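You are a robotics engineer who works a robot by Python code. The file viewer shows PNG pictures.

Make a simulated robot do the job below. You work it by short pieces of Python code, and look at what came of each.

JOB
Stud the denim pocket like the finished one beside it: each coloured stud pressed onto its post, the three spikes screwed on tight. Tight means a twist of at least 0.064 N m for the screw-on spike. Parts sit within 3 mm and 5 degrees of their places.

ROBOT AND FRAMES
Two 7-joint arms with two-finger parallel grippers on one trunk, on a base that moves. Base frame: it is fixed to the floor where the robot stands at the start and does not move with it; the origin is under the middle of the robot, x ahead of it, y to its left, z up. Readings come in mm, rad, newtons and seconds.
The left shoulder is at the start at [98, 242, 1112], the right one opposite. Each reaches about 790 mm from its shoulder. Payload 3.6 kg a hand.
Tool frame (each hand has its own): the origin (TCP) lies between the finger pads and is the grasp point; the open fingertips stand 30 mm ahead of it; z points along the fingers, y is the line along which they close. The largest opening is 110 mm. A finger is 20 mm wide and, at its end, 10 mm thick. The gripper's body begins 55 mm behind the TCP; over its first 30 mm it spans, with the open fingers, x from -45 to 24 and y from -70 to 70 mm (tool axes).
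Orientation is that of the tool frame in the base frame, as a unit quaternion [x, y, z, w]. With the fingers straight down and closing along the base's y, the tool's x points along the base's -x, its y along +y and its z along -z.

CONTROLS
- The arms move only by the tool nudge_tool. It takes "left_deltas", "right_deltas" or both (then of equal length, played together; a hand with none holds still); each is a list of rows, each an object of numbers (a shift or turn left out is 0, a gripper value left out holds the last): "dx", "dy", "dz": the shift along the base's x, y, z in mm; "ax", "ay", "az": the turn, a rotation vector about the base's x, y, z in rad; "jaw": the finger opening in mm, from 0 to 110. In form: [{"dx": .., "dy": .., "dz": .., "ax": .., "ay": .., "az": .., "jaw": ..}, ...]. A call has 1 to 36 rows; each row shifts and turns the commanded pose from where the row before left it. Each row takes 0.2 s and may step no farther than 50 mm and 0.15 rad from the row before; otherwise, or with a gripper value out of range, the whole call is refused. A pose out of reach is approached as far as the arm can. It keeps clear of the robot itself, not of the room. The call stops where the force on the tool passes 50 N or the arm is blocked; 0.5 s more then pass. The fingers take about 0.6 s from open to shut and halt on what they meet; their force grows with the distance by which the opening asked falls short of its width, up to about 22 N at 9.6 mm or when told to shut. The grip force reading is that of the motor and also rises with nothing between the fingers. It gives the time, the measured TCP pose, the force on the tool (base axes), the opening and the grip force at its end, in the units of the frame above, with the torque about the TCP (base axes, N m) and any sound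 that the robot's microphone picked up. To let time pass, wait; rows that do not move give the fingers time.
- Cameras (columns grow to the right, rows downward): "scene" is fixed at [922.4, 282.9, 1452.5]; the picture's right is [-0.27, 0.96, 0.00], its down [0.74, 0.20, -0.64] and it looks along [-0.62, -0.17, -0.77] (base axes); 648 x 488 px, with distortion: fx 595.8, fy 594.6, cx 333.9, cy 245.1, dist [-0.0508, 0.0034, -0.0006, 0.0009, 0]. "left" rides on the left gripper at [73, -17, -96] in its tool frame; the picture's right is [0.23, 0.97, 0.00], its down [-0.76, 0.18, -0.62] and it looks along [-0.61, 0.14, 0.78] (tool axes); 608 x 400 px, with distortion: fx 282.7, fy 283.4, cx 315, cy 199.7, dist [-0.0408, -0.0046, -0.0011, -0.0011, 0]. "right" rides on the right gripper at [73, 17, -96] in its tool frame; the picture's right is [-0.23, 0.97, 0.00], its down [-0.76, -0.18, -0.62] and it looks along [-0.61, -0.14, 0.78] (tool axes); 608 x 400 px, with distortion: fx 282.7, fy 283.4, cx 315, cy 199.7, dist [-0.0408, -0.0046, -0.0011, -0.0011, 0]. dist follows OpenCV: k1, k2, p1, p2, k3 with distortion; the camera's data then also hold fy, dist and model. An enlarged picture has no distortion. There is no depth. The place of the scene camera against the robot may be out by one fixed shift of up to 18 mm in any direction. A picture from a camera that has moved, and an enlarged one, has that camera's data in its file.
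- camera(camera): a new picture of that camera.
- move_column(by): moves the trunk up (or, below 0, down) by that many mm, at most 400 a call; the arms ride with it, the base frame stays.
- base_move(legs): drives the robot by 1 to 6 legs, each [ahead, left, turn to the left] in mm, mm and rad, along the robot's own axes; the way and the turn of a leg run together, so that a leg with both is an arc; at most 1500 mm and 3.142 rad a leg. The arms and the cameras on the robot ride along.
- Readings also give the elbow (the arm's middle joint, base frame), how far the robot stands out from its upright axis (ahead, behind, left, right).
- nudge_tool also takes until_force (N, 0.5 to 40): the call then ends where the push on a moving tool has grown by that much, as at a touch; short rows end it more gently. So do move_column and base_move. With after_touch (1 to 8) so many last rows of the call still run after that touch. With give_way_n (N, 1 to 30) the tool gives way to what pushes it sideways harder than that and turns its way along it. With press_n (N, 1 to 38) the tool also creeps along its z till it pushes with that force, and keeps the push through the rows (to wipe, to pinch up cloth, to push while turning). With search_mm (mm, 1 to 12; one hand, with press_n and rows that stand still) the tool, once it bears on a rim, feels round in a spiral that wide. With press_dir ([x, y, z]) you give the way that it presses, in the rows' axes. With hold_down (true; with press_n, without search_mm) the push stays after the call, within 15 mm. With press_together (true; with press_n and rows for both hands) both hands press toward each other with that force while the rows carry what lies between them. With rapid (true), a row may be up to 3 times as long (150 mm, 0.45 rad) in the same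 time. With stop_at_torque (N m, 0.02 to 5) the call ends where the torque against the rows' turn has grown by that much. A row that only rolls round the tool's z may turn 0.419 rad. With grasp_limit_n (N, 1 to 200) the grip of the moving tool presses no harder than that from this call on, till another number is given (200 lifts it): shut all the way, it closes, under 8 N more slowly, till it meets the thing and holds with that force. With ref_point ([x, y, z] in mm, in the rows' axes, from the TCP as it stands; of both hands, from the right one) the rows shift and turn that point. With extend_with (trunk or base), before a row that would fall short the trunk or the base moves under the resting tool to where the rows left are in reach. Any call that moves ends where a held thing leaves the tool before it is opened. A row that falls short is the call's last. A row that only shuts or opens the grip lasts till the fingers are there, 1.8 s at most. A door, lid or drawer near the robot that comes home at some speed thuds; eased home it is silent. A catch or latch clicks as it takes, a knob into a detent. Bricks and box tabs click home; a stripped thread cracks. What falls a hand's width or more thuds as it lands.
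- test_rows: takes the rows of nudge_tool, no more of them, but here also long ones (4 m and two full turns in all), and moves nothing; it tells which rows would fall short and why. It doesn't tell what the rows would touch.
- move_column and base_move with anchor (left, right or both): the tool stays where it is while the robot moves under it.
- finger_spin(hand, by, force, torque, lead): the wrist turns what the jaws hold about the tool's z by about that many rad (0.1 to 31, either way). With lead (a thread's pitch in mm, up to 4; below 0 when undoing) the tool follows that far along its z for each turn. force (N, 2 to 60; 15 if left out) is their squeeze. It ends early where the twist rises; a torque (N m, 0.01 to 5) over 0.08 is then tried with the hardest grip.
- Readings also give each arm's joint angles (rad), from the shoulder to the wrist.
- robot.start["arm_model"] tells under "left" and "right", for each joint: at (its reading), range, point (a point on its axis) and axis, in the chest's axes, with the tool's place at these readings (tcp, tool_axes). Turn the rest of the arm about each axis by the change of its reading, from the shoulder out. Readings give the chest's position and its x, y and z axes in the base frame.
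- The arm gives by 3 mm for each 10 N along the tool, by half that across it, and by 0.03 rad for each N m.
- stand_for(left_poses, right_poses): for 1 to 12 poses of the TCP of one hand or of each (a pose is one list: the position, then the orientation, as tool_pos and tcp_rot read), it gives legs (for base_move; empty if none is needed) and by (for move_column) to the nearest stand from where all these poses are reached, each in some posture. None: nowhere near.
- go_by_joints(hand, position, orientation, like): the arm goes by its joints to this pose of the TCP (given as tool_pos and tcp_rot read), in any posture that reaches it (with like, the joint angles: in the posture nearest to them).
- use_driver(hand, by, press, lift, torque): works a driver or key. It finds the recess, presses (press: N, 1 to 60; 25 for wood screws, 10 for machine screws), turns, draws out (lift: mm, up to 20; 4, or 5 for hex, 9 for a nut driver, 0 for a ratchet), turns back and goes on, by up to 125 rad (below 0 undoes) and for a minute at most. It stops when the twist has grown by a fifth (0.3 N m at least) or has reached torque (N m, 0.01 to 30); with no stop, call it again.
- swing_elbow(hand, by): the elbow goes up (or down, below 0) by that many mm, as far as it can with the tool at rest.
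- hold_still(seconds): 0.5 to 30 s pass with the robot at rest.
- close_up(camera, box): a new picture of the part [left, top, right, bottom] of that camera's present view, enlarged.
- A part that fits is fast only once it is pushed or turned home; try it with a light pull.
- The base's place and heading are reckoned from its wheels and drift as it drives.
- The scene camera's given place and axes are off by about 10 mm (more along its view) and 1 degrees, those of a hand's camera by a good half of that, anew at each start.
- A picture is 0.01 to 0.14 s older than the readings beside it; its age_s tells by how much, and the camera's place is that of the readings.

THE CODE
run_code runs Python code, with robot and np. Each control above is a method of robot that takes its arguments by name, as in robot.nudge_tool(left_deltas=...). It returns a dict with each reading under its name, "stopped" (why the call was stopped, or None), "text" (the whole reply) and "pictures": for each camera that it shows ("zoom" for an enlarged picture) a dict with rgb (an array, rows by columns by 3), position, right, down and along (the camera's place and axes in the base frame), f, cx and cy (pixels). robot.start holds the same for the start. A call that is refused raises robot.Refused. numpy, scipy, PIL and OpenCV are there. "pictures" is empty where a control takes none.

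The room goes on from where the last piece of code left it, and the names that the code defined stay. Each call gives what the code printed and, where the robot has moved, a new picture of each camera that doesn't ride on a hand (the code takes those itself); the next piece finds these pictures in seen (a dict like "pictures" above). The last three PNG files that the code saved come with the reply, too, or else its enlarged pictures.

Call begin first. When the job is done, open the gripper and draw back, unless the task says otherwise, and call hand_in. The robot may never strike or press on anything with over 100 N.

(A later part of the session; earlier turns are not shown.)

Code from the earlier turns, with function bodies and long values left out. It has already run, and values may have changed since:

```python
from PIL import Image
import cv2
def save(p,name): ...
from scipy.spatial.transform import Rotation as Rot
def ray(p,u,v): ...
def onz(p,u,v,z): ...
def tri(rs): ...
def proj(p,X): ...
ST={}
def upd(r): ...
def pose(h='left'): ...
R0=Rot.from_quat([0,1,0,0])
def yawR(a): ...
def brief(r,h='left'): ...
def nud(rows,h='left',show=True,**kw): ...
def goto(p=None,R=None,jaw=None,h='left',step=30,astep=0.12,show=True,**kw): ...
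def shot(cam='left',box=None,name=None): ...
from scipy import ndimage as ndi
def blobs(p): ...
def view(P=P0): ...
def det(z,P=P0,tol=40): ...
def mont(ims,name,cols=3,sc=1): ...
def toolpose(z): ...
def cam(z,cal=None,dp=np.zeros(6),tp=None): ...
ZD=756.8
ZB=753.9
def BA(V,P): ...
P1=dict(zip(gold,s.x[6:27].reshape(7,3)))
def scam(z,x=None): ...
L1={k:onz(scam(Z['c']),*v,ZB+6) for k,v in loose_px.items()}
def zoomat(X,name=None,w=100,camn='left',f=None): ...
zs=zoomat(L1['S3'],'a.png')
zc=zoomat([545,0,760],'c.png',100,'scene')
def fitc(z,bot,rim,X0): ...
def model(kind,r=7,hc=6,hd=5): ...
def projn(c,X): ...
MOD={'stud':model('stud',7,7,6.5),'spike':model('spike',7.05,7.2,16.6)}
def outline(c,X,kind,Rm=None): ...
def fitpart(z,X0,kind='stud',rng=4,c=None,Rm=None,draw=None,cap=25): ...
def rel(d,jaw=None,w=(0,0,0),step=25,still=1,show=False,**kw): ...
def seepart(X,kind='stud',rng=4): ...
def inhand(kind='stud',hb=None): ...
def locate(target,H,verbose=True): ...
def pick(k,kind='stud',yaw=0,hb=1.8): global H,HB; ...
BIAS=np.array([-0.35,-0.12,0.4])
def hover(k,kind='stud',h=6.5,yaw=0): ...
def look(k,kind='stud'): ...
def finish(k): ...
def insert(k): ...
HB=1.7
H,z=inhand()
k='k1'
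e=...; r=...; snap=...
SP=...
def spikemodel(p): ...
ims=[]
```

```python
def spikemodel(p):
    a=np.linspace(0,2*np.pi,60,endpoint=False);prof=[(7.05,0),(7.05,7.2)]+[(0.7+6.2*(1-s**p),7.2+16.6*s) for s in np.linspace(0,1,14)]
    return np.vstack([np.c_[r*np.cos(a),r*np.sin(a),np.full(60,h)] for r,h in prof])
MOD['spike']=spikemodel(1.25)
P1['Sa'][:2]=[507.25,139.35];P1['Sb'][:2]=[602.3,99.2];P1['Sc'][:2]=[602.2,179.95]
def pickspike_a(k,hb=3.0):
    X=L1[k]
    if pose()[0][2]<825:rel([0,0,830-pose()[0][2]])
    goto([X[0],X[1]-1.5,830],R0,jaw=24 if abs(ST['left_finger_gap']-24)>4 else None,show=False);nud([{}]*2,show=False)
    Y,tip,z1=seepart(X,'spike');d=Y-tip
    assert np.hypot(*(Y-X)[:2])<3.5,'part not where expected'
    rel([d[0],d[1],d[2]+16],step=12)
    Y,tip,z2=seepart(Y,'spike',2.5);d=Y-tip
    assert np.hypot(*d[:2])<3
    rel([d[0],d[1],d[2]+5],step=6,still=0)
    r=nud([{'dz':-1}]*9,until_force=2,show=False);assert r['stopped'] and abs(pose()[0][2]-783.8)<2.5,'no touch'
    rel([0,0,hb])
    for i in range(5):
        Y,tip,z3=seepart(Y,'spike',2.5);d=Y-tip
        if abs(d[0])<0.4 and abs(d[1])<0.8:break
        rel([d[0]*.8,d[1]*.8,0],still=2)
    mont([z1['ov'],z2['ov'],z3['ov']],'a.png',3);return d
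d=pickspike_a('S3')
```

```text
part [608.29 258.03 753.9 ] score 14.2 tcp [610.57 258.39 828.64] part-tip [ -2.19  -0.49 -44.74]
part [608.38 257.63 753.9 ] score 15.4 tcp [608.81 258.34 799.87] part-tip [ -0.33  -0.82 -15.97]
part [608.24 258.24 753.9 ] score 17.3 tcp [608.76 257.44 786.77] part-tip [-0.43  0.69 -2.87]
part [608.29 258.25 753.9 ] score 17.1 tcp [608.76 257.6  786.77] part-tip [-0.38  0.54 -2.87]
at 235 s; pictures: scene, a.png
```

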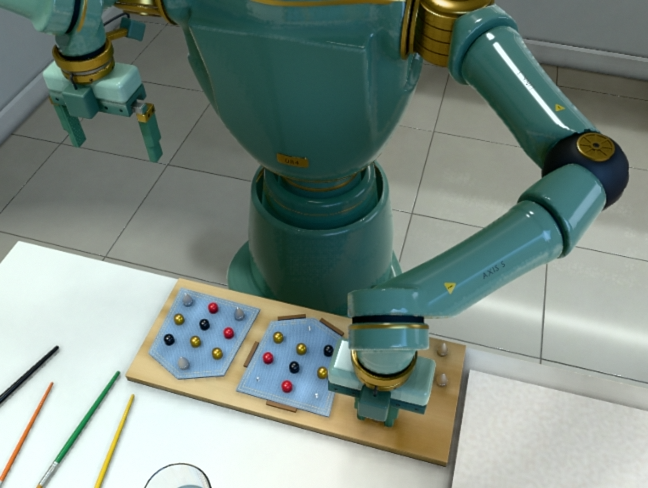

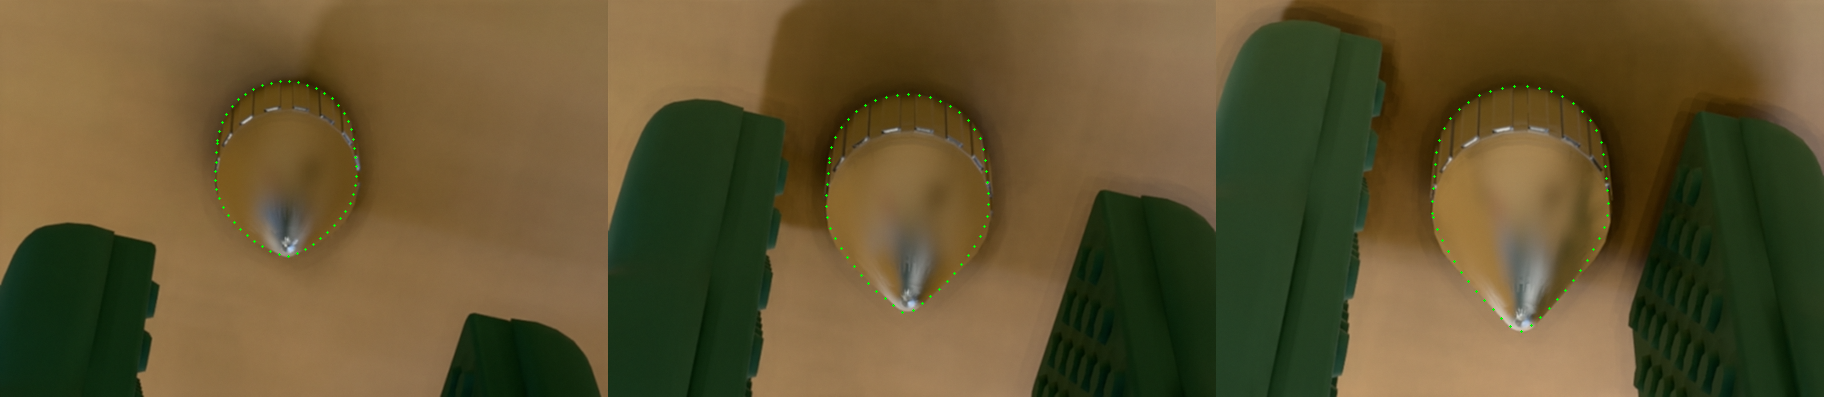

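```python
def inhand(kind='stud',hb=None):
    hb=HB if hb is None else hb
    z=shot(box=[265,122,365,188] if kind=='stud' else [265,131,365,197]);tp=(np.zeros(3),R0);c=cam(z,tp=tp)
    X,sc=fitpart(z,[0,0,-30-hb],kind,2.5,c=c)
    print('in hand (yaw 0 axes)',X,'score %.1f'%sc,'gap',ST['left_finger_gap']);return X,z
def pickspike_b(d):
    global H,HB
    HB=(2.6-d[2])/2
    nud([{'jaw':0}],show=False);nud([{}]*2,show=False)
    rel([0,0,10],step=5,still=0);rel([0,0,30],show=True)
    H,z4=inhand('spike');Image.fromarray(z4['ov']).save('b.png')
def hover(k,kind='stud',h=6.5,yaw=0):
    Rz=Rot.from_rotvec([0,0,yaw]);o=Rz.apply(H)
    goto([P1[k][0]-o[0],P1[k][1]-o[1],826],yawR(yaw),show=False);nud([{}]*2,show=False)
    e=locate(k,H)-BIAS;rel([e[0],e[1],e[2]+h+5],step=12,still=2)
    e=locate(k,H)-BIAS;rel([e[0]*.7,e[1]*.7,e[2]+h],still=2)
    for i in range(5):
        e=locate(k,H)-BIAS
        if np.hypot(*e[:2])<0.55:break
        rel([e[0]*.7,e[1]*.7,0],still=2)
    return e
BIAS=np.array([0,0,0.2])
pickspike_b(d)
assert abs(H[0])<2 and abs(H[1])<0.7 and 12<ST['left_finger_gap']<14.5
e=hover('Sc',h=8,yaw=0.7);brief(ST);look('Sc','spike');shot(name='c.png');
```

```text
t 237.2 pos [609.9 257.9 827.1] rot(deg) [0.11 0.11 0.  ] F [0.4, 0.1, -0.5] T [-0.01, 0.0, 0.03] gap 12.8 gf 21.8 stopped None {}
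in hand (yaw 0 axes) [ -0.7    0.13 -32.74] score 17.3 gap 12.8
  used r2 g3 k2 k1 rms 0.25 dp [-0.23  1.6  -0.3 ] err [  1.12  -1.09 -35.68]
  used r2 g3 k2 k1 rms 0.33 dp [-1.2   1.71 -0.45] err [ -0.31  -0.9  -12.94]
  used r2 g3 k2 k1 rms 0.38 dp [-1.2   1.81 -0.19] err [ 1.24 -0.36 -8.02]
  used r2 g3 k2 k1 rms 0.47 dp [-1.24  2.11 -0.37] err [ 0.1  -0.38 -7.39]
t 242.1 pos [603.7 178.  798.1] rot(deg) [ 0.12 -0.12 40.24] F [0.2, -0.6, -0.6] T [0.01, 0.03, -0.01] gap 12.8 gf 22.4 stopped None {'heard': 'snap'}
in hand (yaw 0 axes) [ -0.62   0.05 -32.74] score 16.7 gap 12.8
at 242 s; pictures: scene, b.png, a.png, c.png
```

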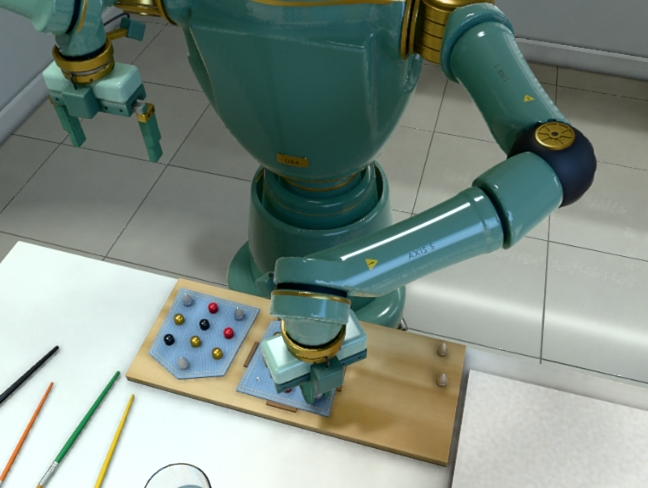

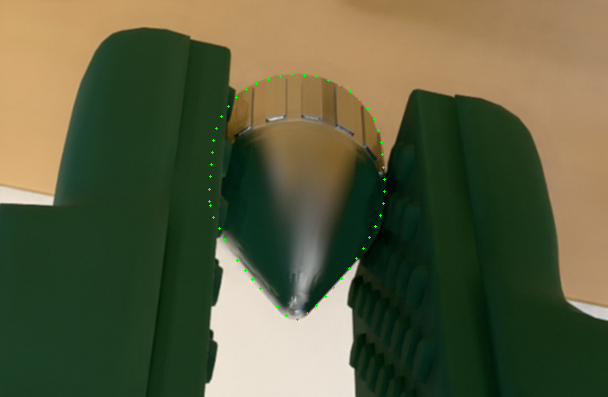

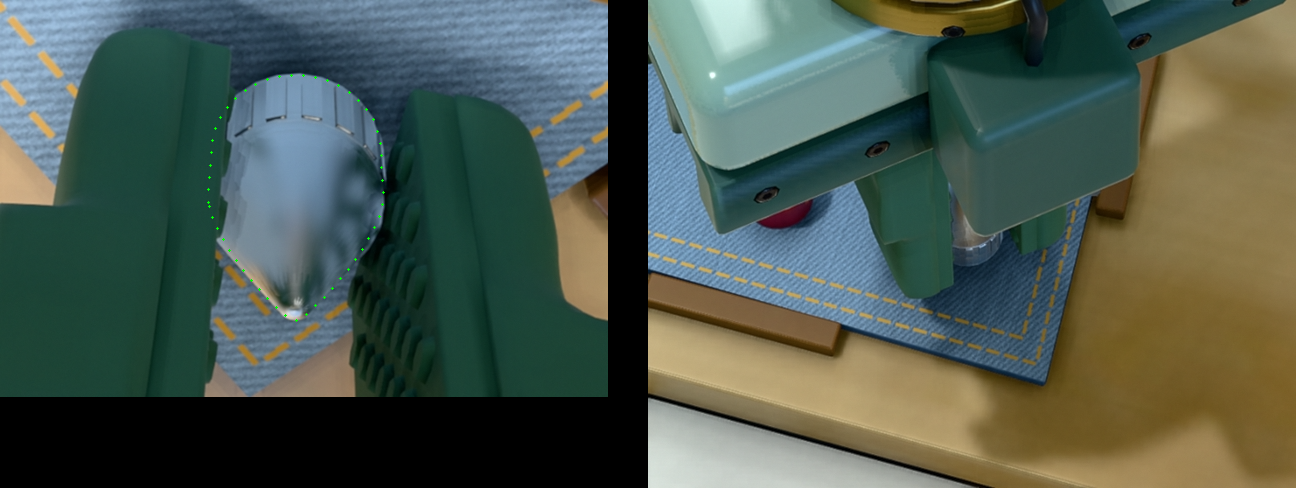

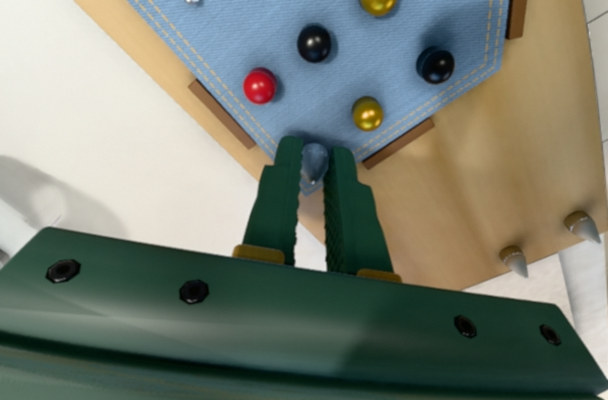

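```python
def upd(r):
    ST.clear();ST.update({k:v for k,v in r.items() if k!='pictures'});return r
k='Sc'
r=nud([{'dz':-0.5}]*20,until_force=2.5);e=locate(k,H)
for i in range(4):
    r=nud([{'dz':-0.7},{},{},{}]);e=locate(k,H)
    if r['left_wrist_force'][2]>3:break
look(k,'spike')
```

```text
t 245.3 pos [602.7 177.5 794.4] rot(deg) [ 0.12  0.   40.24] F [-1.1, 0.4, 2.0] T [0.02, 0.06, 0.0] gap 12.8 gf 22.3 stopped stopped in row 14 (left hand): the force on the tool changed by as much as was asked; the commanded pose now lies on the row's line, as far along as the tool got {}
  used r2 g3 k2 k1 rms 0.30 dp [-0.57  2.28 -1.56] err [ 0.14 -0.09 -2.61]
t 246.2 pos [602.8 177.5 794.4] rot(deg) [ 0.12  0.   40.24] F [-2.3, -0.7, 1.6] T [-0.02, 0.08, -0.02] gap 12.8 gf 21.3 stopped None {}
  used r2 g3 k2 k1 rms 0.37 dp [-0.68  2.3  -1.41] err [ 0.19 -0.12 -2.71]
t 247.1 pos [602.8 177.5 794.4] rot(deg) [ 0.12  0.   40.24] F [-1.2, -0.5, 1.6] T [0.03, 0.04, -0.02] gap 12.8 gf 22.0 stopped None {}
  used r2 g3 k2 k1 rms 0.28 dp [-0.63  2.35 -1.56] err [ 0.12 -0.13 -2.57]
t 248.0 pos [602.8 177.5 794.4] rot(deg) [ 0.12  0.   40.24] F [-1.7, 0.9, 3.8] T [0.02, 0.08, -0.02] gap 12.8 gf 21.9 stopped None {}
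  used r2 g3 k2 k1 rms 0.31 dp [-0.66  2.35 -1.58] err [ 0.12 -0.12 -2.54]
in hand (yaw 0 axes) [ -0.59   0.05 -32.74] score 16.7 gap 12.8
at 248 s; pictures: scene, a.png
```

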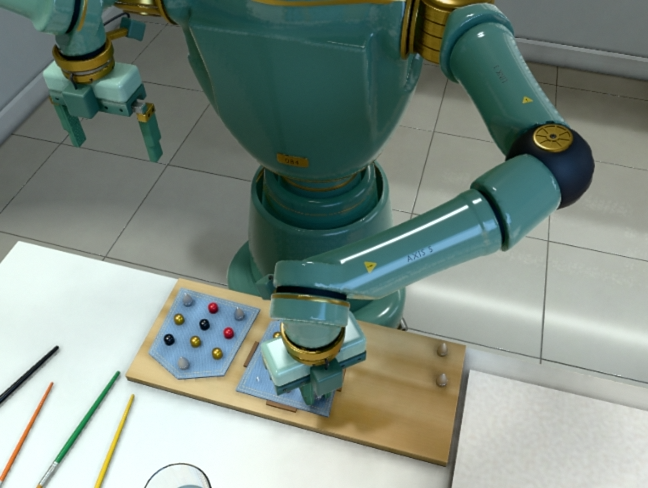

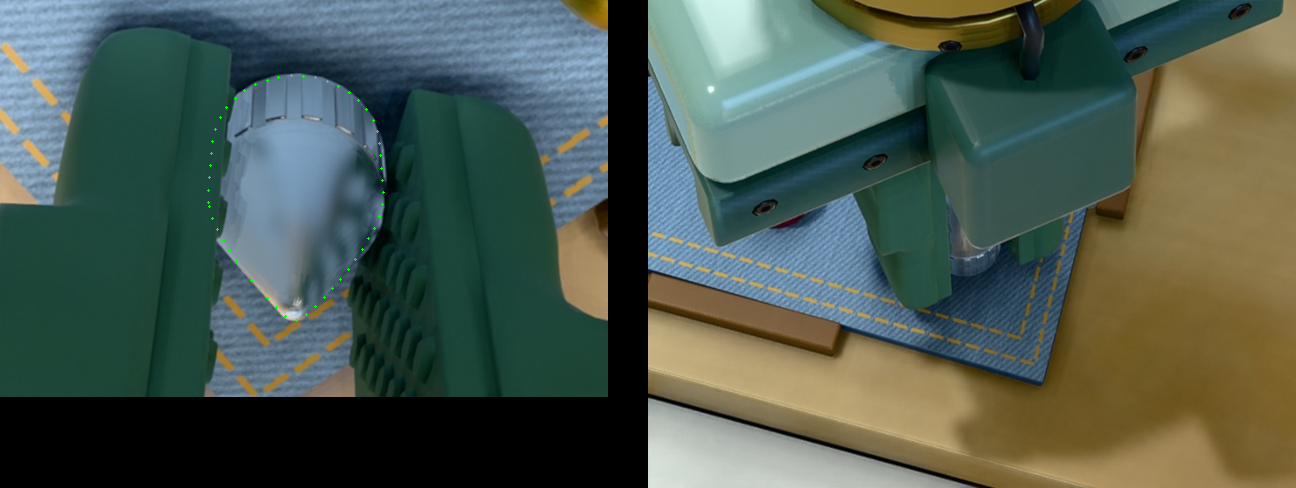

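```python
def refp():
    t,q=pose();v=q.apply(R0.inv().apply(H));return [float(v[0]),float(v[1]),0.]
r=nud([{'az':-0.125}]*12+[{}]*2,press_n=3,ref_point=refp(),stop_at_torque=0.08)
print(r['text']);e=locate(k,H);look(k,'spike')
```

```text
t 251.1 pos [603.3 176.5 792.5] rot(deg) [  0.35  -0.12 -45.9 ] F [1.5, 1.1, 1.6] T [0.03, -0.05, 0.02] gap 12.8 gf 22.5 stopped None {}
time_s: 251.1
left_tool_pos: [603.3, 176.5, 792.5]
left_tcp_rot: [0.39, 0.921, 0.003, 0.001]
left_wrist_force: [1.5, 1.1, 1.6]
left_mean force: [1.3, 0.5, 3.74]
left_torque: [0.03, -0.05, 0.02]
left_finger_gap: 12.8
left_finger_force: 22.5
left_joint angles: [1.754, 0.581, -1.532, 1.503, 2.044, -1.85, 0.709]
left_elbow: [406.5, 387.3, 997.8]
right_tool_pos: [399.6, -169.8, 950.6]
right_tcp_rot: [0.0, 1.0, 0.0, -0.001]
right_wrist_force: [0.6, 1.0, 0.0]
right_mean force: [-0.07, -0.21, 0.11]
right_torque: [0.01, -0.01, 0.05]
right_finger_gap: 109.9
right_finger_force: 0.0
right_joint angles: [2.429, 0.826, -1.752, 2.304, -1.716, 1.812, -2.279]
right_elbow: [330.6, -450.2, 1147.5]
left joints allow a turn about the tool's z of: [4.014, -2.793]
trunk travel left (down, up): [-152.0, 611.0]
robot x, y, heading: [0.8, -1.6, -0.0]
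stands out: [660.0, 270.0, 455.0, 518.0]
chest position: [112.8, -0.1, 1040.3]
chest axes: [[0.9507, 0.0, -0.31], [0.0, 1.0, 0.0], [0.31, 0.0, 0.9507]]
  used r1 g3 k2 g2 g1 k1 rms 0.37 dp [-0.85  2.12 -1.23] err [-0.16  0.2  -1.98]
in hand (yaw 0 axes) [ -0.77   0.24 -32.74] score 16.9 gap 12.8
at 251 s; pictures: scene, a.png
```

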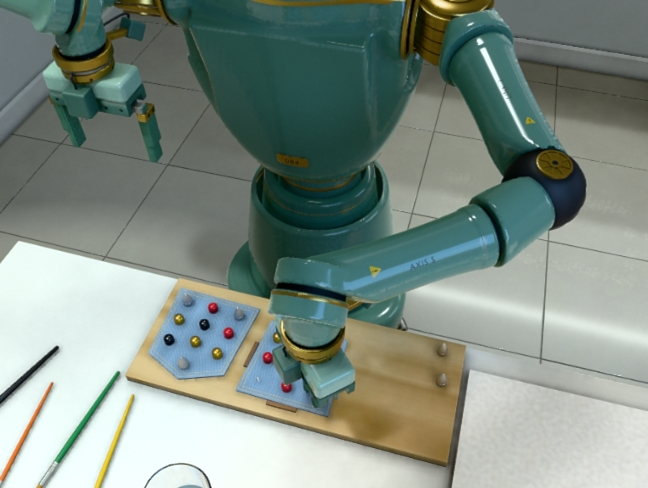

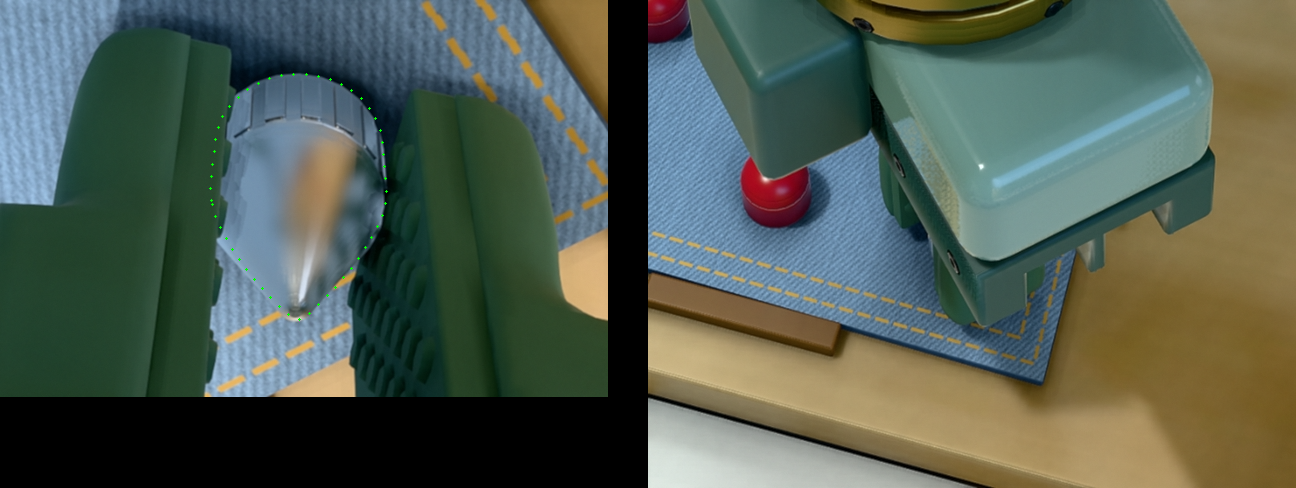

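```python
nud([{'dz':0.8},{}],show=False)
nud([{'jaw':21}])
rel([0,0,0],w=[0,0,1.5],still=2,show=True)
def seespike(k,name=None):
    e=locate(k,np.array([0,0,-30.]))
    z=shot(box=[265,131,365,197]);c=cam(z,dp=locate.dp)
    best=[]
    for h in np.arange(-1,4.01,0.2):
        X,sc=fitpart(z,np.r_[P1[k][:2],ZD+h],'spike',0.15,c=c);best.append((sc,h,X))
    z0=z;X,sc=fitpart(z,np.r_[P1[k][:2],ZD],'spike',3.5,c=c)
    o=c['position'];dirv=(X-o)/(X-o)[2];hh=np.linalg.lstsq(dirv[:2,None],P1[k][:2]-X[:2],rcond=None)[0][0]
    print('  tip->post',e,'spike height above denim %.2f'%hh,'score %.1f'%sc)
    if name:Image.fromarray(z['ov']).save(name)
    return e,hh,z
def seespike(k,name=None):
    e=locate(k,np.array([0,0,-30.]))
    z=shot(box=[265,131,365,197]);c=cam(z,dp=locate.dp)
    X,sc=fitpart(z,np.r_[P1[k][:2],ZD+1],'spike',2.5,c=c)
    o=c['position'];dirv=(X-o)/(X-o)[2];hh=1+np.linalg.lstsq(dirv[:2,None],P1[k][:2]-X[:2],rcond=None)[0][0]
    print('  tip->post',e,'spike height above denim %.2f'%hh,'score %.1f'%sc)
    if name:Image.fromarray(z['ov']).save(name)
    return e,hh,z
e,hh,z=seespike(k,'a.png')
```

```text
t 252.2 pos [604.5 175.8 793. ] rot(deg) [  0.12  -0.24 -45.65] F [-0.5, 0.0, 0.3] T [-0.02, -0.04, 0.01] gap 21.0 gf 0.1 stopped None {}
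t 255.3 pos [604.7 176.2 793. ] rot(deg) [ 0.12  0.23 40.13] F [-0.9, -0.1, 0.4] T [-0.02, -0.05, 0.0] gap 21.0 gf 0.0 stopped None {}
  used r2 g3 k2 k1 rms 0.41 dp [-1.56  2.34 -0.9 ] err [-1.09  0.64 -4.63]
  tip->post [-1.09  0.64 -4.63] spike height above denim 2.37 score 17.1
at 255 s; pictures: scene, a.png
```

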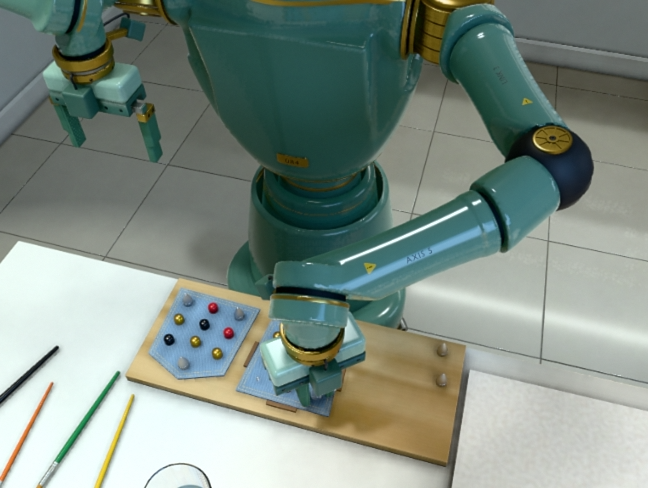

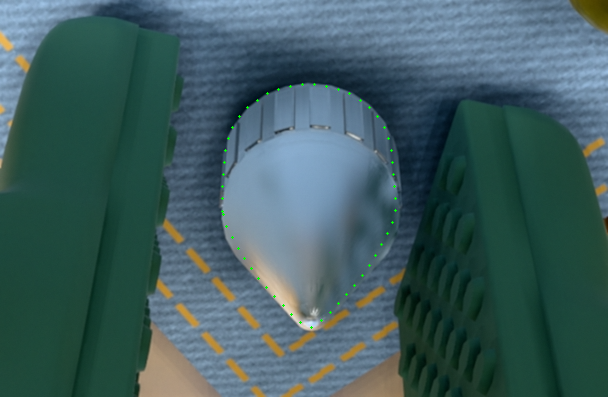

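```python
def centre(k,h,tol=0.5):
    for i in range(6):
        e=locate(k,np.array([0,0,-30.]))
        if np.hypot(*e[:2])<tol and abs(e[2]+h)<0.7:break
        rel([e[0]*.7,e[1]*.7,(e[2]+h)*.7],still=2)
centre(k,4.0)
r=upd(robot.finger_spin(hand='left',by=6.28,force=22,torque=0.08,lead=0.8));print(r['text'])
e,hh,z=seespike(k,'a.png')
```

```text
used r2 g3 k2 k1 rms 0.41 dp [-1.56  2.34 -0.9 ] err [-1.09  0.64 -4.63]
  used r2 g3 k2 k1 rms 0.39 dp [-1.21  1.84 -1.01] err [-0.41  0.01 -4.94]
  used r2 g3 k2 k1 rms 0.47 dp [-1.74  1.41 -0.02] err [ 0.03  0.31 -4.34]
time_s: 273.7
left_tool_pos: [604.0, 177.3, 791.1]
left_tcp_rot: [0.939, 0.345, -0.002, -0.002]
left_wrist_force: [0.3, -0.7, -0.8]
left_mean force: [0.04, 0.25, -0.11]
left_torque: [0.0, 0.03, -0.03]
left_finger_gap: 22.3
left_finger_force: 0.0
left_joint angles: [1.621, 0.562, -1.333, 1.492, 2.016, -2.026, -0.864]
left_elbow: [403.4, 384.9, 967.8]
right_tool_pos: [399.7, -169.8, 950.6]
right_tcp_rot: [0.0, 1.0, 0.0, -0.001]
right_wrist_force: [0.0, -0.3, 0.0]
right_mean force: [0.0, 0.23, -0.07]
right_torque: [0.02, 0.0, -0.02]
right_finger_gap: 109.9
right_finger_force: 0.1
right_joint angles: [2.429, 0.826, -1.752, 2.304, -1.716, 1.812, -2.279]
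right_elbow: [330.6, -450.2, 1147.5]
trunk travel left (down, up): [-152.0, 611.0]
robot x, y, heading: [0.8, -1.6, -0.0]
stands out: [671.0, 270.0, 457.0, 518.0]
chest position: [112.8, -0.1, 1040.3]
chest axes: [[0.9507, 0.0, -0.3101], [0.0, 1.0, 0.0], [0.3101, 0.0, 0.9507]]
fingers rolled: 6.283
strokes: 3
  used  rms 0.00 dp [0. 0. 0.] err [-1.2   1.51 -4.12]
  tip->post [-1.2   1.51 -4.12] spike height above denim 3.34 score 16.4
at 274 s; pictures: scene, a.png
```

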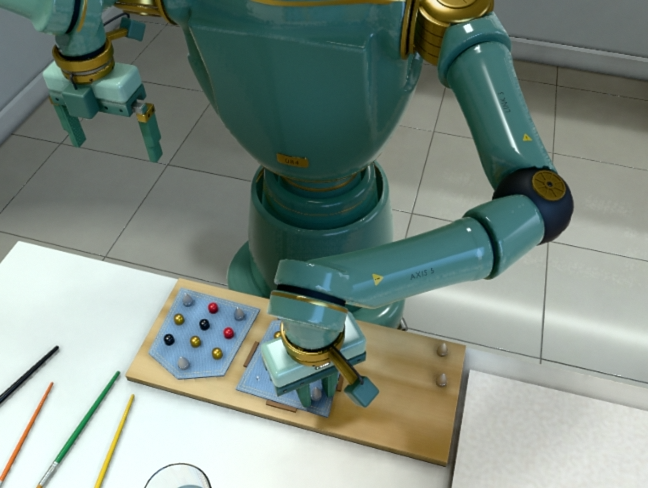

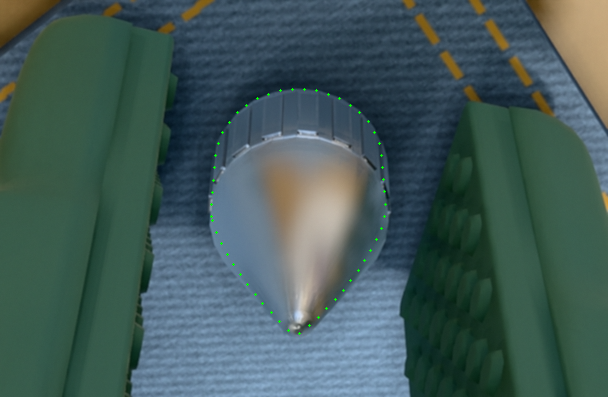

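```python
def back(yaw=0.7):
    cur=(pose()[1]*R0.inv()).as_rotvec()[2]
    if cur>yaw+0.3:cur-=2*np.pi
    rel([0,0,0],w=[0,0,yaw-cur],still=2,show=True)
back();e,hh,z=seespike(k,'a.png')
```

```text
t 279.8 pos [603.2 179.2 789.9] rot(deg) [-0.23 -0.12 40.24] F [0.3, -0.4, 0.0] T [-0.01, -0.01, 0.0] gap 22.3 gf 0.0 stopped None {}
  used r2 g3 k2 k1 rms 0.43 dp [-1.28  1.92 -0.16] err [ 0.13 -1.23 -3.59]
  tip->post [ 0.13 -1.23 -3.59] spike height above denim 1.78 score 18.5
at 280 s; pictures: scene, a.png
```

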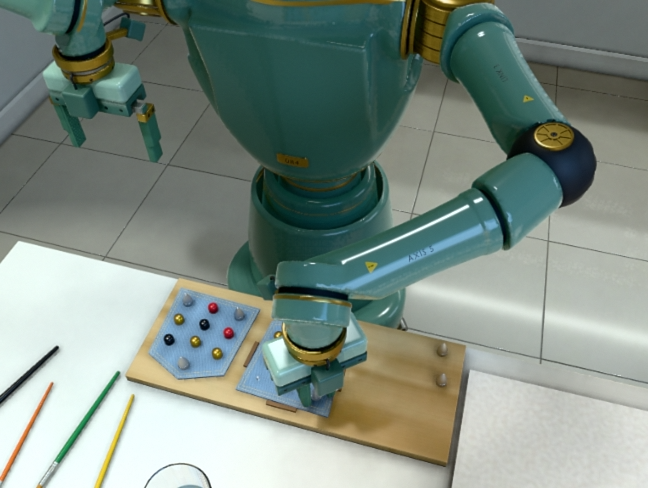

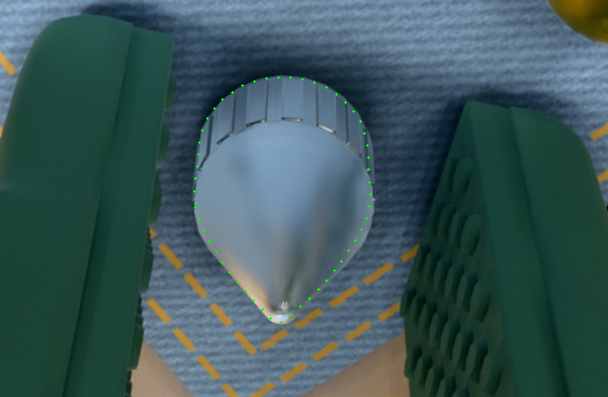

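```python
centre(k,3.8)
r=upd(robot.finger_spin(hand='left',by=20,force=22,torque=0.08,lead=0.7));print(r['text'].split('chest axes')[1]);brief(r)
back();e,hh,z=seespike(k,'a.png')
```

```text
used r2 g3 k2 k1 rms 0.43 dp [-1.28  1.92 -0.16] err [ 0.13 -1.23 -3.59]
  used r2 g3 k2 k1 rms 0.44 dp [-0.93  2.32 -0.08] err [ 0.17  0.05 -3.86]
: [[0.9507, 0.0, -0.3101], [0.0, 1.0, 0.0], [0.3101, 0.0, 0.9507]]
fingers rolled: 16.79
strokes: 7
stopped: the twist at the wrist rose to the torque asked for
t 332.5 pos [603.5 179.8 791.3] rot(deg) [  -0.53   -0.35 -176.56] F [0.3, -0.4, -0.1] T [0.01, 0.0, 0.02] gap 21.9 gf 0.1 stopped the twist at the wrist rose to the torque asked for {}
t 339.6 pos [601.6 178.4 790.5] rot(deg) [ 0.12  0.   39.62] F [0.7, 0.6, 0.1] T [-0.01, 0.02, 0.03] gap 21.9 gf 0.0 stopped None {}
  used r2 g3 k2 k1 rms 0.46 dp [-0.01  2.34 -0.68] err [-0.2  -1.12 -2.71]
  tip->post [-0.2  -1.12 -2.71] spike height above denim 0.24 score 18.8
at 340 s; pictures: scene, a.png
```

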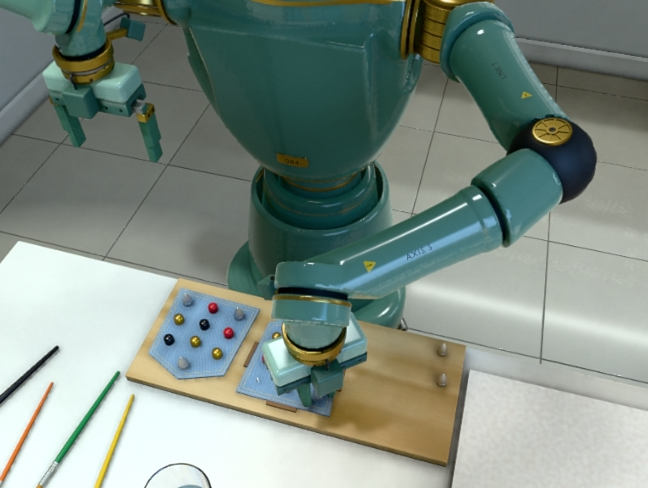

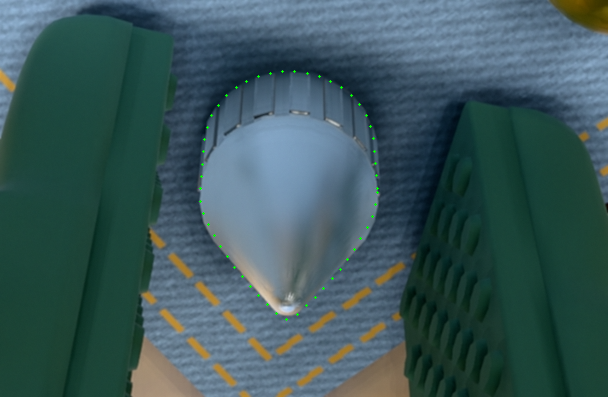

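```python
def meanT(n=16):
    T=[];F=[]
    for i in range(n):
        r=upd(robot.nudge_tool(left_deltas=[{}]));T.append(r['left_torque']);F.append(r['left_wrist_force'])
        if 'heard' in r:print('HEARD',r['heard'])
    return np.mean(T,0),np.mean(F,0),np.std(np.array(T)[:,2])/np.sqrt(n)
def yawnow():return np.degrees((pose()[1]*R0.inv()).as_rotvec()[2])
centre(k,2.6)
T0,F0,s0=meanT(30);print('open',T0*1000,F0,s0)
nud([{'jaw':0}],show=False);nud([{}]*2,show=False)
H,z=inhand('spike',2.5);ims=[z['rgb'][40:200,190:410]]
T,F,s=meanT();print('shut',T*1000,F,s,yawnow())
for i in range(5):
    nud([{'az':-0.02},{}],show=False,ref_point=refp());T,F,s=meanT();print(i,'Tz mNm %.0f +- %.0f'%((T[2]-T0[2])*1000,s*1000),F,'yaw %.2f'%yawnow())
    ims.append(shot(box=[265,131,365,197])['rgb'][40:200,190:410])
    if T[2]-T0[2]>0.075:break
mont(ims,'a.png',3,2.5)
```

```text
used r2 g3 k2 k1 rms 0.46 dp [-0.01  2.34 -0.68] err [-0.2  -1.12 -2.71]
  used r2 g3 k2 k1 rms 0.41 dp [-0.09  1.73 -0.92] err [-0.61  0.15 -2.47]
  used r2 g3 k2 k1 rms 0.38 dp [-0.03  1.69 -0.94] err [-0.57  0.25 -2.39]
  used r2 g3 k2 k1 rms 0.39 dp [-0.49  1.4  -0.28] err [ 0.5  -0.21 -3.2 ]
  used r2 g3 k2 k1 rms 0.37 dp [ 0.08  1.32 -0.08] err [ 0.92 -0.05 -2.46]
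  used r2 g3 k2 k1 rms 0.52 dp [-0.62  1.97 -1.07] err [-0.1   0.01 -2.01]
open [ 1.33  1.33 -0.67] [-0.08 -0.16  0.01] 0.0034939100456948527
in hand (yaw 0 axes) [ -0.14   0.05 -32.5 ] score 16.0 gap 13.0
shut [ 34.38 -13.75  -0.62] [ 0.52  1.2  -0.09] 0.003694247005480278 39.51578655062735
0 Tz mNm 47 +- 6 [ 0.66  0.81 -0.01] yaw 38.64
1 Tz mNm 39 +- 6 [0.61 0.97 0.11] yaw 37.70
2 Tz mNm 36 +- 5 [ 0.53  2.65 -0.13] yaw 36.47
3 Tz mNm 14 +- 5 [-0.64  0.18  0.78] yaw 35.38
4 Tz mNm 69 +- 5 [ 1.23  0.83 -0.06] yaw 34.19
at 385 s; pictures: scene, a.png
```

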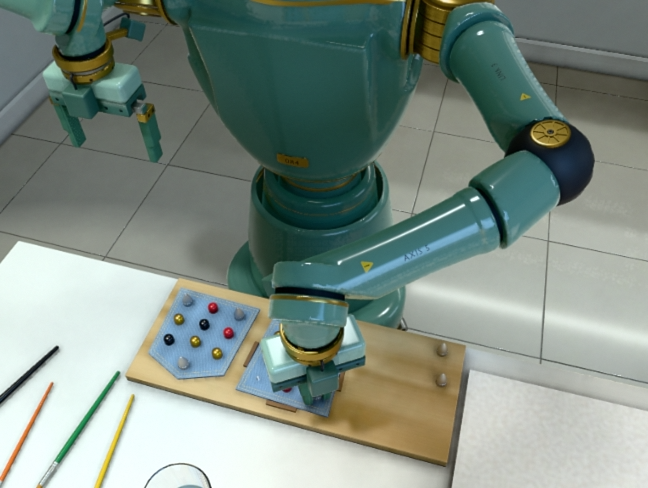

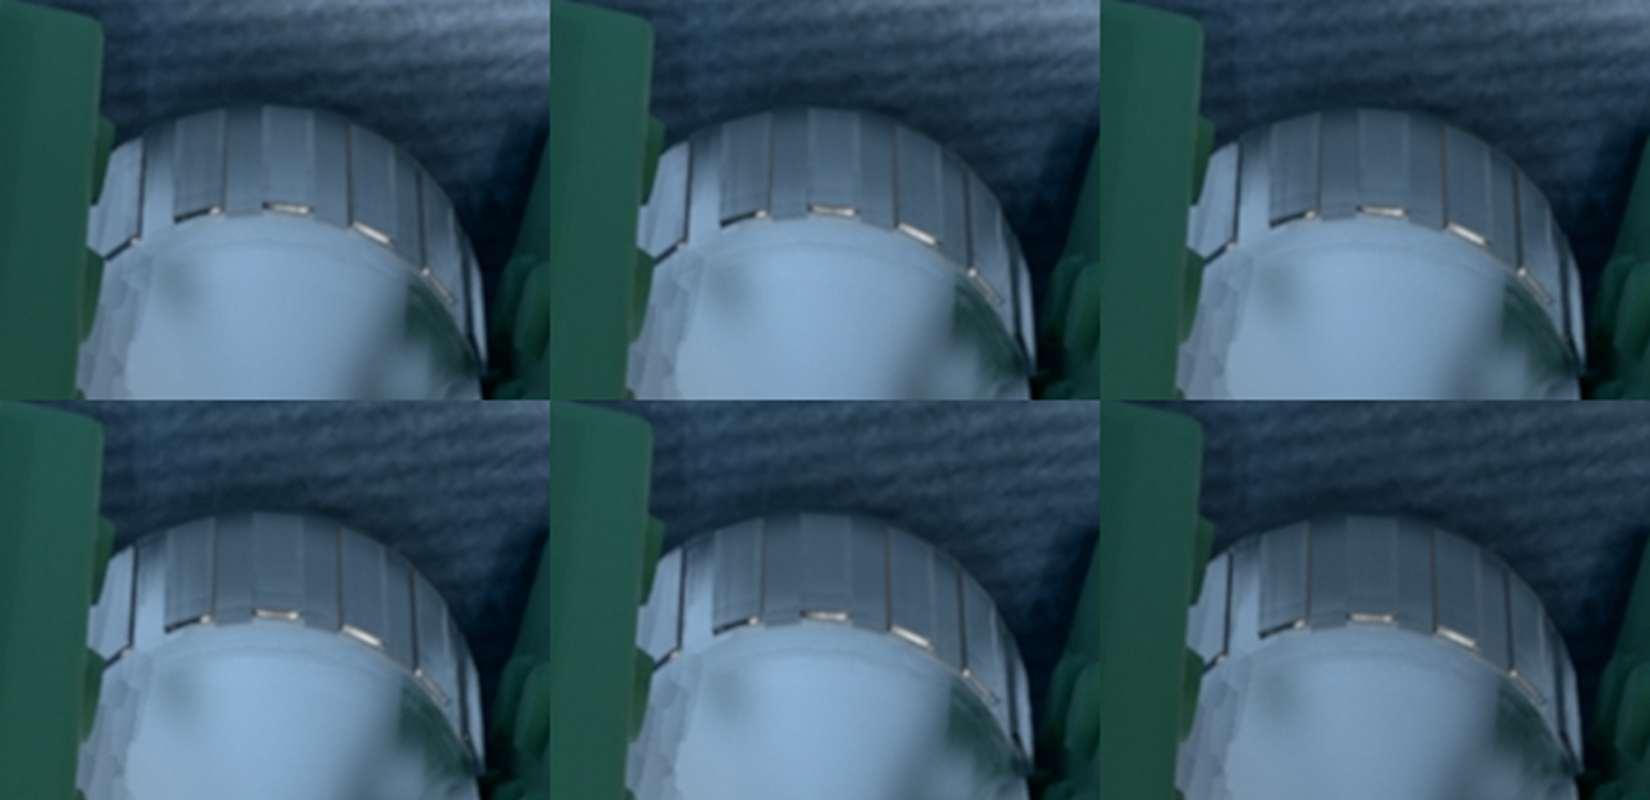

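```python
def knurl(k):
    e=locate(k,np.array([0,0,-30.]),verbose=False);dp=locate.dp
    z=shot(box=[265,131,365,197]);c=cam(z,dp=dp)
    X,sc=fitpart(z,np.r_[P1[k][:2],ZD+0.2],'spike',2,c=c)
    v=c['position']-X;a0=np.degrees(np.arctan2(v[1],v[0]))
    A=np.arange(np.round(a0)-45,np.round(a0)+45,0.25);g=z['rgb'].astype(np.float32).mean(2)
    U=[]
    for h in np.linspace(2.5,7.6,22):
        uv=projn(c,X+np.c_[7.05*np.cos(np.radians(A)),7.05*np.sin(np.radians(A)),np.full(len(A),h)]).astype(np.float32)
        U.append(cv2.remap(g,uv[None,:,0],uv[None,:,1],cv2.INTER_CUBIC)[0])
    U=np.array(U);top=U[-6:].max(0);top=top-ndi.gaussian_filter1d(top,60)
    ph=np.angle((top*np.hanning(len(A))*np.exp(1j*16*np.radians(A))).sum())/16
    hy=np.degrees(((Rot.from_rotvec(dp[3:])*toolpose(z)[1])*R0.inv()).as_rotvec()[2])
    return np.degrees(ph),hy,U,e
Us=[]
ph,hy,U,e=knurl(k);print('spike angle %.1f hand %.1f'%(ph,hy),e);Us.append(U)
for i in range(6):
    r=nud([{'az':-0.025}]*3,show=False,ref_point=refp(),stop_at_torque=0.11);t1=r['left_torque'][2];st=r['stopped'];hd=r.get('heard')
    T,F,s=meanT(12);ph,hy,U,e=knurl(k);Us.append(U)
    print(i,'first',t1,'Tz %.0f +- %.0f'%(T[2]*1000,s*1000),F,'spike angle %.1f hand %.1f'%(ph,hy),e,st,hd)
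    if T[2]>0.09 or st or hd:break
Image.fromarray(np.clip(np.vstack(Us),0,255).astype(np.uint8)).resize((1080,len(Us)*66)).save('a.png')
```

```text
spike angle 2.8 hand 36.0 [ 0.08 -0.05 -2.29]
0 first 0.07 Tz 55 +- 5 [-2.27  0.23 -0.07] spike angle 2.3 hand 32.0 [ 0.26  0.1  -2.31] None None
1 first 0.05 Tz 72 +- 7 [ 1.52 -0.12  0.27] spike angle 0.7 hand 27.6 [ 0.02 -0.   -2.45] None None
2 first 0.05 Tz 37 +- 5 [-2.02  0.05 -0.05] spike angle 0.8 hand 23.1 [ 0.24  0.1  -2.35] None None
3 first 0.06 Tz 61 +- 6 [ 1.42 -1.52  0.12] spike angle 0.5 hand 18.6 [-0.09 -0.01 -2.42] None None
4 first 0.05 Tz -8 +- 4 [-0.92  0.36 -0.31] spike angle 0.9 hand 14.4 [ 0.11  0.09 -2.56] None None
5 first 0.05 Tz 26 +- 7 [1.08 0.86 0.03] spike angle 3.4 hand 10.3 [ 0.16  0.06 -2.54] None None
at 412 s; pictures: scene, a.png
```

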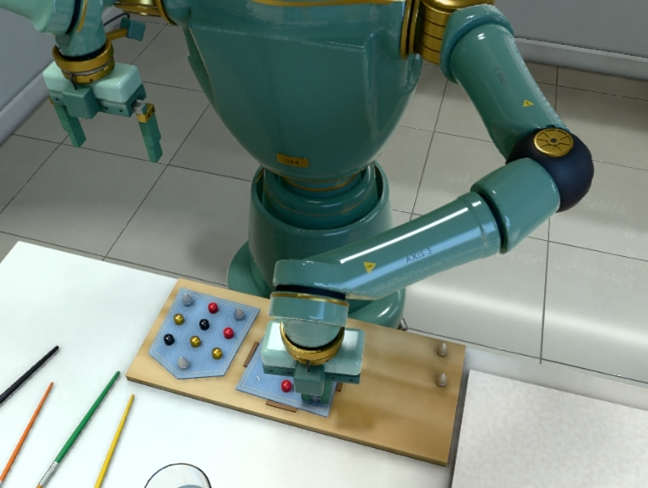

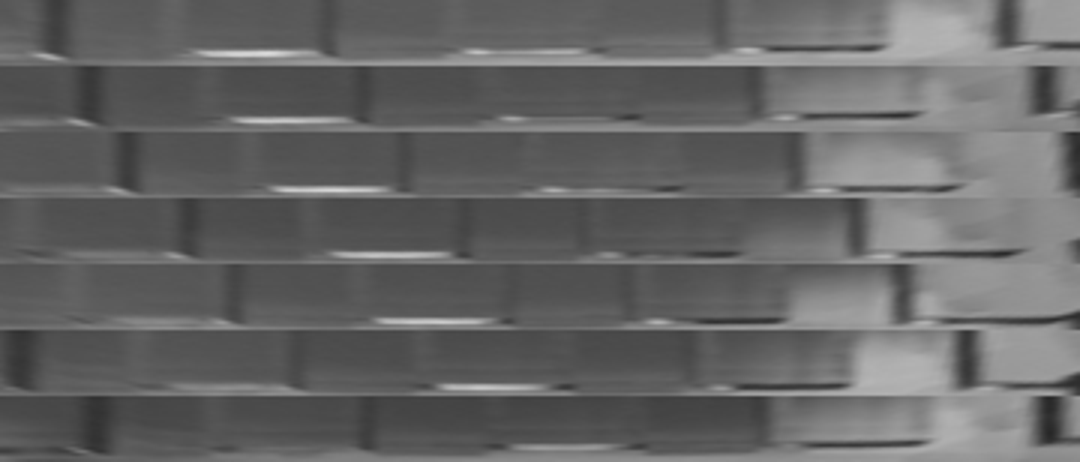

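```python
nud([{'jaw':21}],show=False)
r=nud([{'az':0.04}]*14,stop_at_torque=0.03,show=False);print('open control:',r['stopped'],yawnow())
for th in [0.07,0.08,0.09,0.10]:
    nud([{'jaw':0}],show=False);nud([{}]*2,show=False);y0=yawnow()
    r=nud([{'az':-0.025}]*12,stop_at_torque=th,show=False)
    print(th,r['stopped'],r.get('heard'),'turned %.1f'%(yawnow()-y0),r['left_torque'])
    nud([{'jaw':21}],show=False);back(0.7)
    ph,hy,U,e=knurl(k);print('   spike angle %.1f'%ph,e);Us.append(U)
    if not r['stopped']:break
Image.fromarray(np.clip(np.vstack(Us),0,255).astype(np.uint8)).resize((1080,len(Us)*66)).save('a.png')
```

```text
open control: None 40.240263400069146
0.07 stopped in row 7 (left hand): the torque grew by the amount asked; the commanded pose is now the measured one None turned -6.9 [0.02, 0.02, -0.04]
t 420.9 pos [602.6 175.9 791.5] rot(deg) [ 0.47 -0.12 40.49] F [0.1, -0.7, -0.2] T [0.0, 0.0, 0.02] gap 20.9 gf 0.1 stopped None {}
   spike angle 0.4 [ 0.06 -0.41 -3.07]
0.08 stopped in row 4 (left hand): the torque grew by the amount asked; the commanded pose is now the measured one None turned -5.1 [0.03, 0.02, -0.06]
t 425.3 pos [602.8 175.5 791.8] rot(deg) [ 0.7  -0.12 40.13] F [-0.5, -0.6, -0.6] T [0.02, -0.01, 0.01] gap 21.0 gf 0.1 stopped None {}
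   spike angle 0.3 [ 0.24 -0.3  -3.4 ]
0.09 stopped in row 7 (left hand): the torque grew by the amount asked; the commanded pose is now the measured one None turned -8.6 [0.04, -0.04, -0.02]
t 431.0 pos [602.1 176.6 791.5] rot(deg) [ 0.7  -0.47 40.35] F [0.1, 0.5, 0.7] T [-0.03, -0.03, 0.02] gap 20.9 gf 0.0 stopped None {}
   spike angle 0.3 [ 0.57  0.26 -3.82]
0.1 None None turned -16.8 [0.01, -0.04, 0.08]
t 438.6 pos [604.3 177.8 790.7] rot(deg) [ 0.59 -0.7  40.13] F [0.0, -0.6, 0.8] T [0.04, -0.02, 0.02] gap 21.0 gf 0.0 stopped None {}
   spike angle 0.1 [ 0.55 -0.38 -2.98]
at 439 s; pictures: scene, a.png
```

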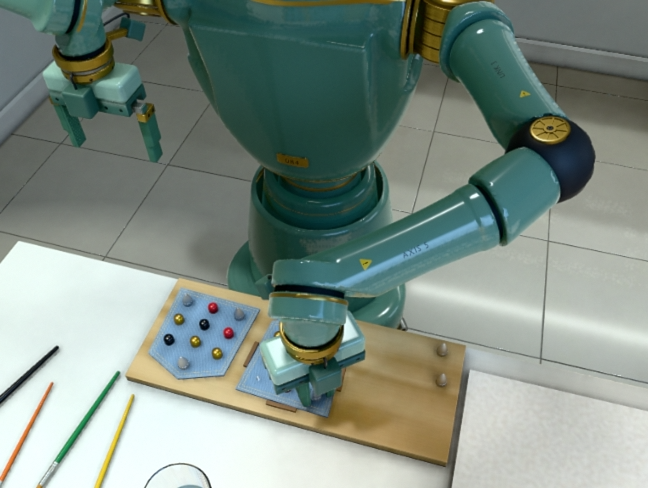

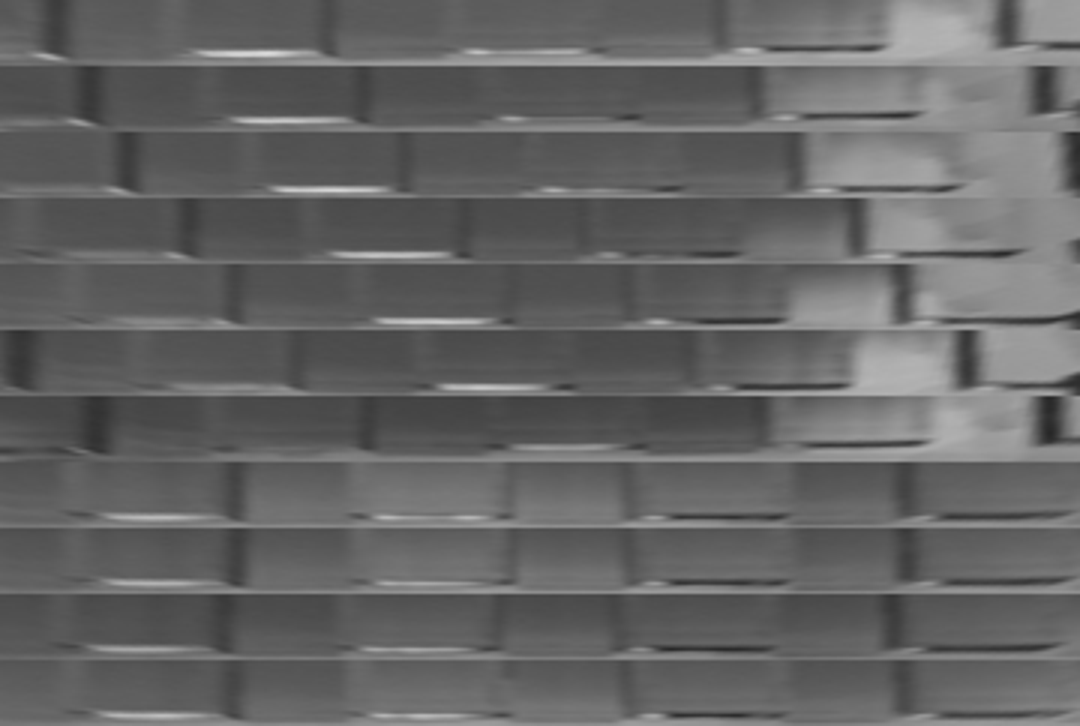

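```python
rel([0,0,12],step=4,still=0);rel([0,0,30])
shot('scene',[225,310,365,420],'c.png')
nud([{'jaw':25}],show=False)
d=pickspike_a('S2')
```

```text
part [539.01 328.82 753.9 ] score 14.2 tcp [539.89 331.05 831.17] part-tip [ -0.87  -2.31 -47.27]
part [537.75 328.65 753.9 ] score 15.3 tcp [537.71 329.28 798.4 ] part-tip [  0.06  -0.7  -14.5 ]
part [538.62 329.41 753.9 ] score 16.6 tcp [538.26 329.97 785.93] part-tip [ 0.36 -0.66 -2.04]
at 448 s; pictures: scene, c.png, a.png
```

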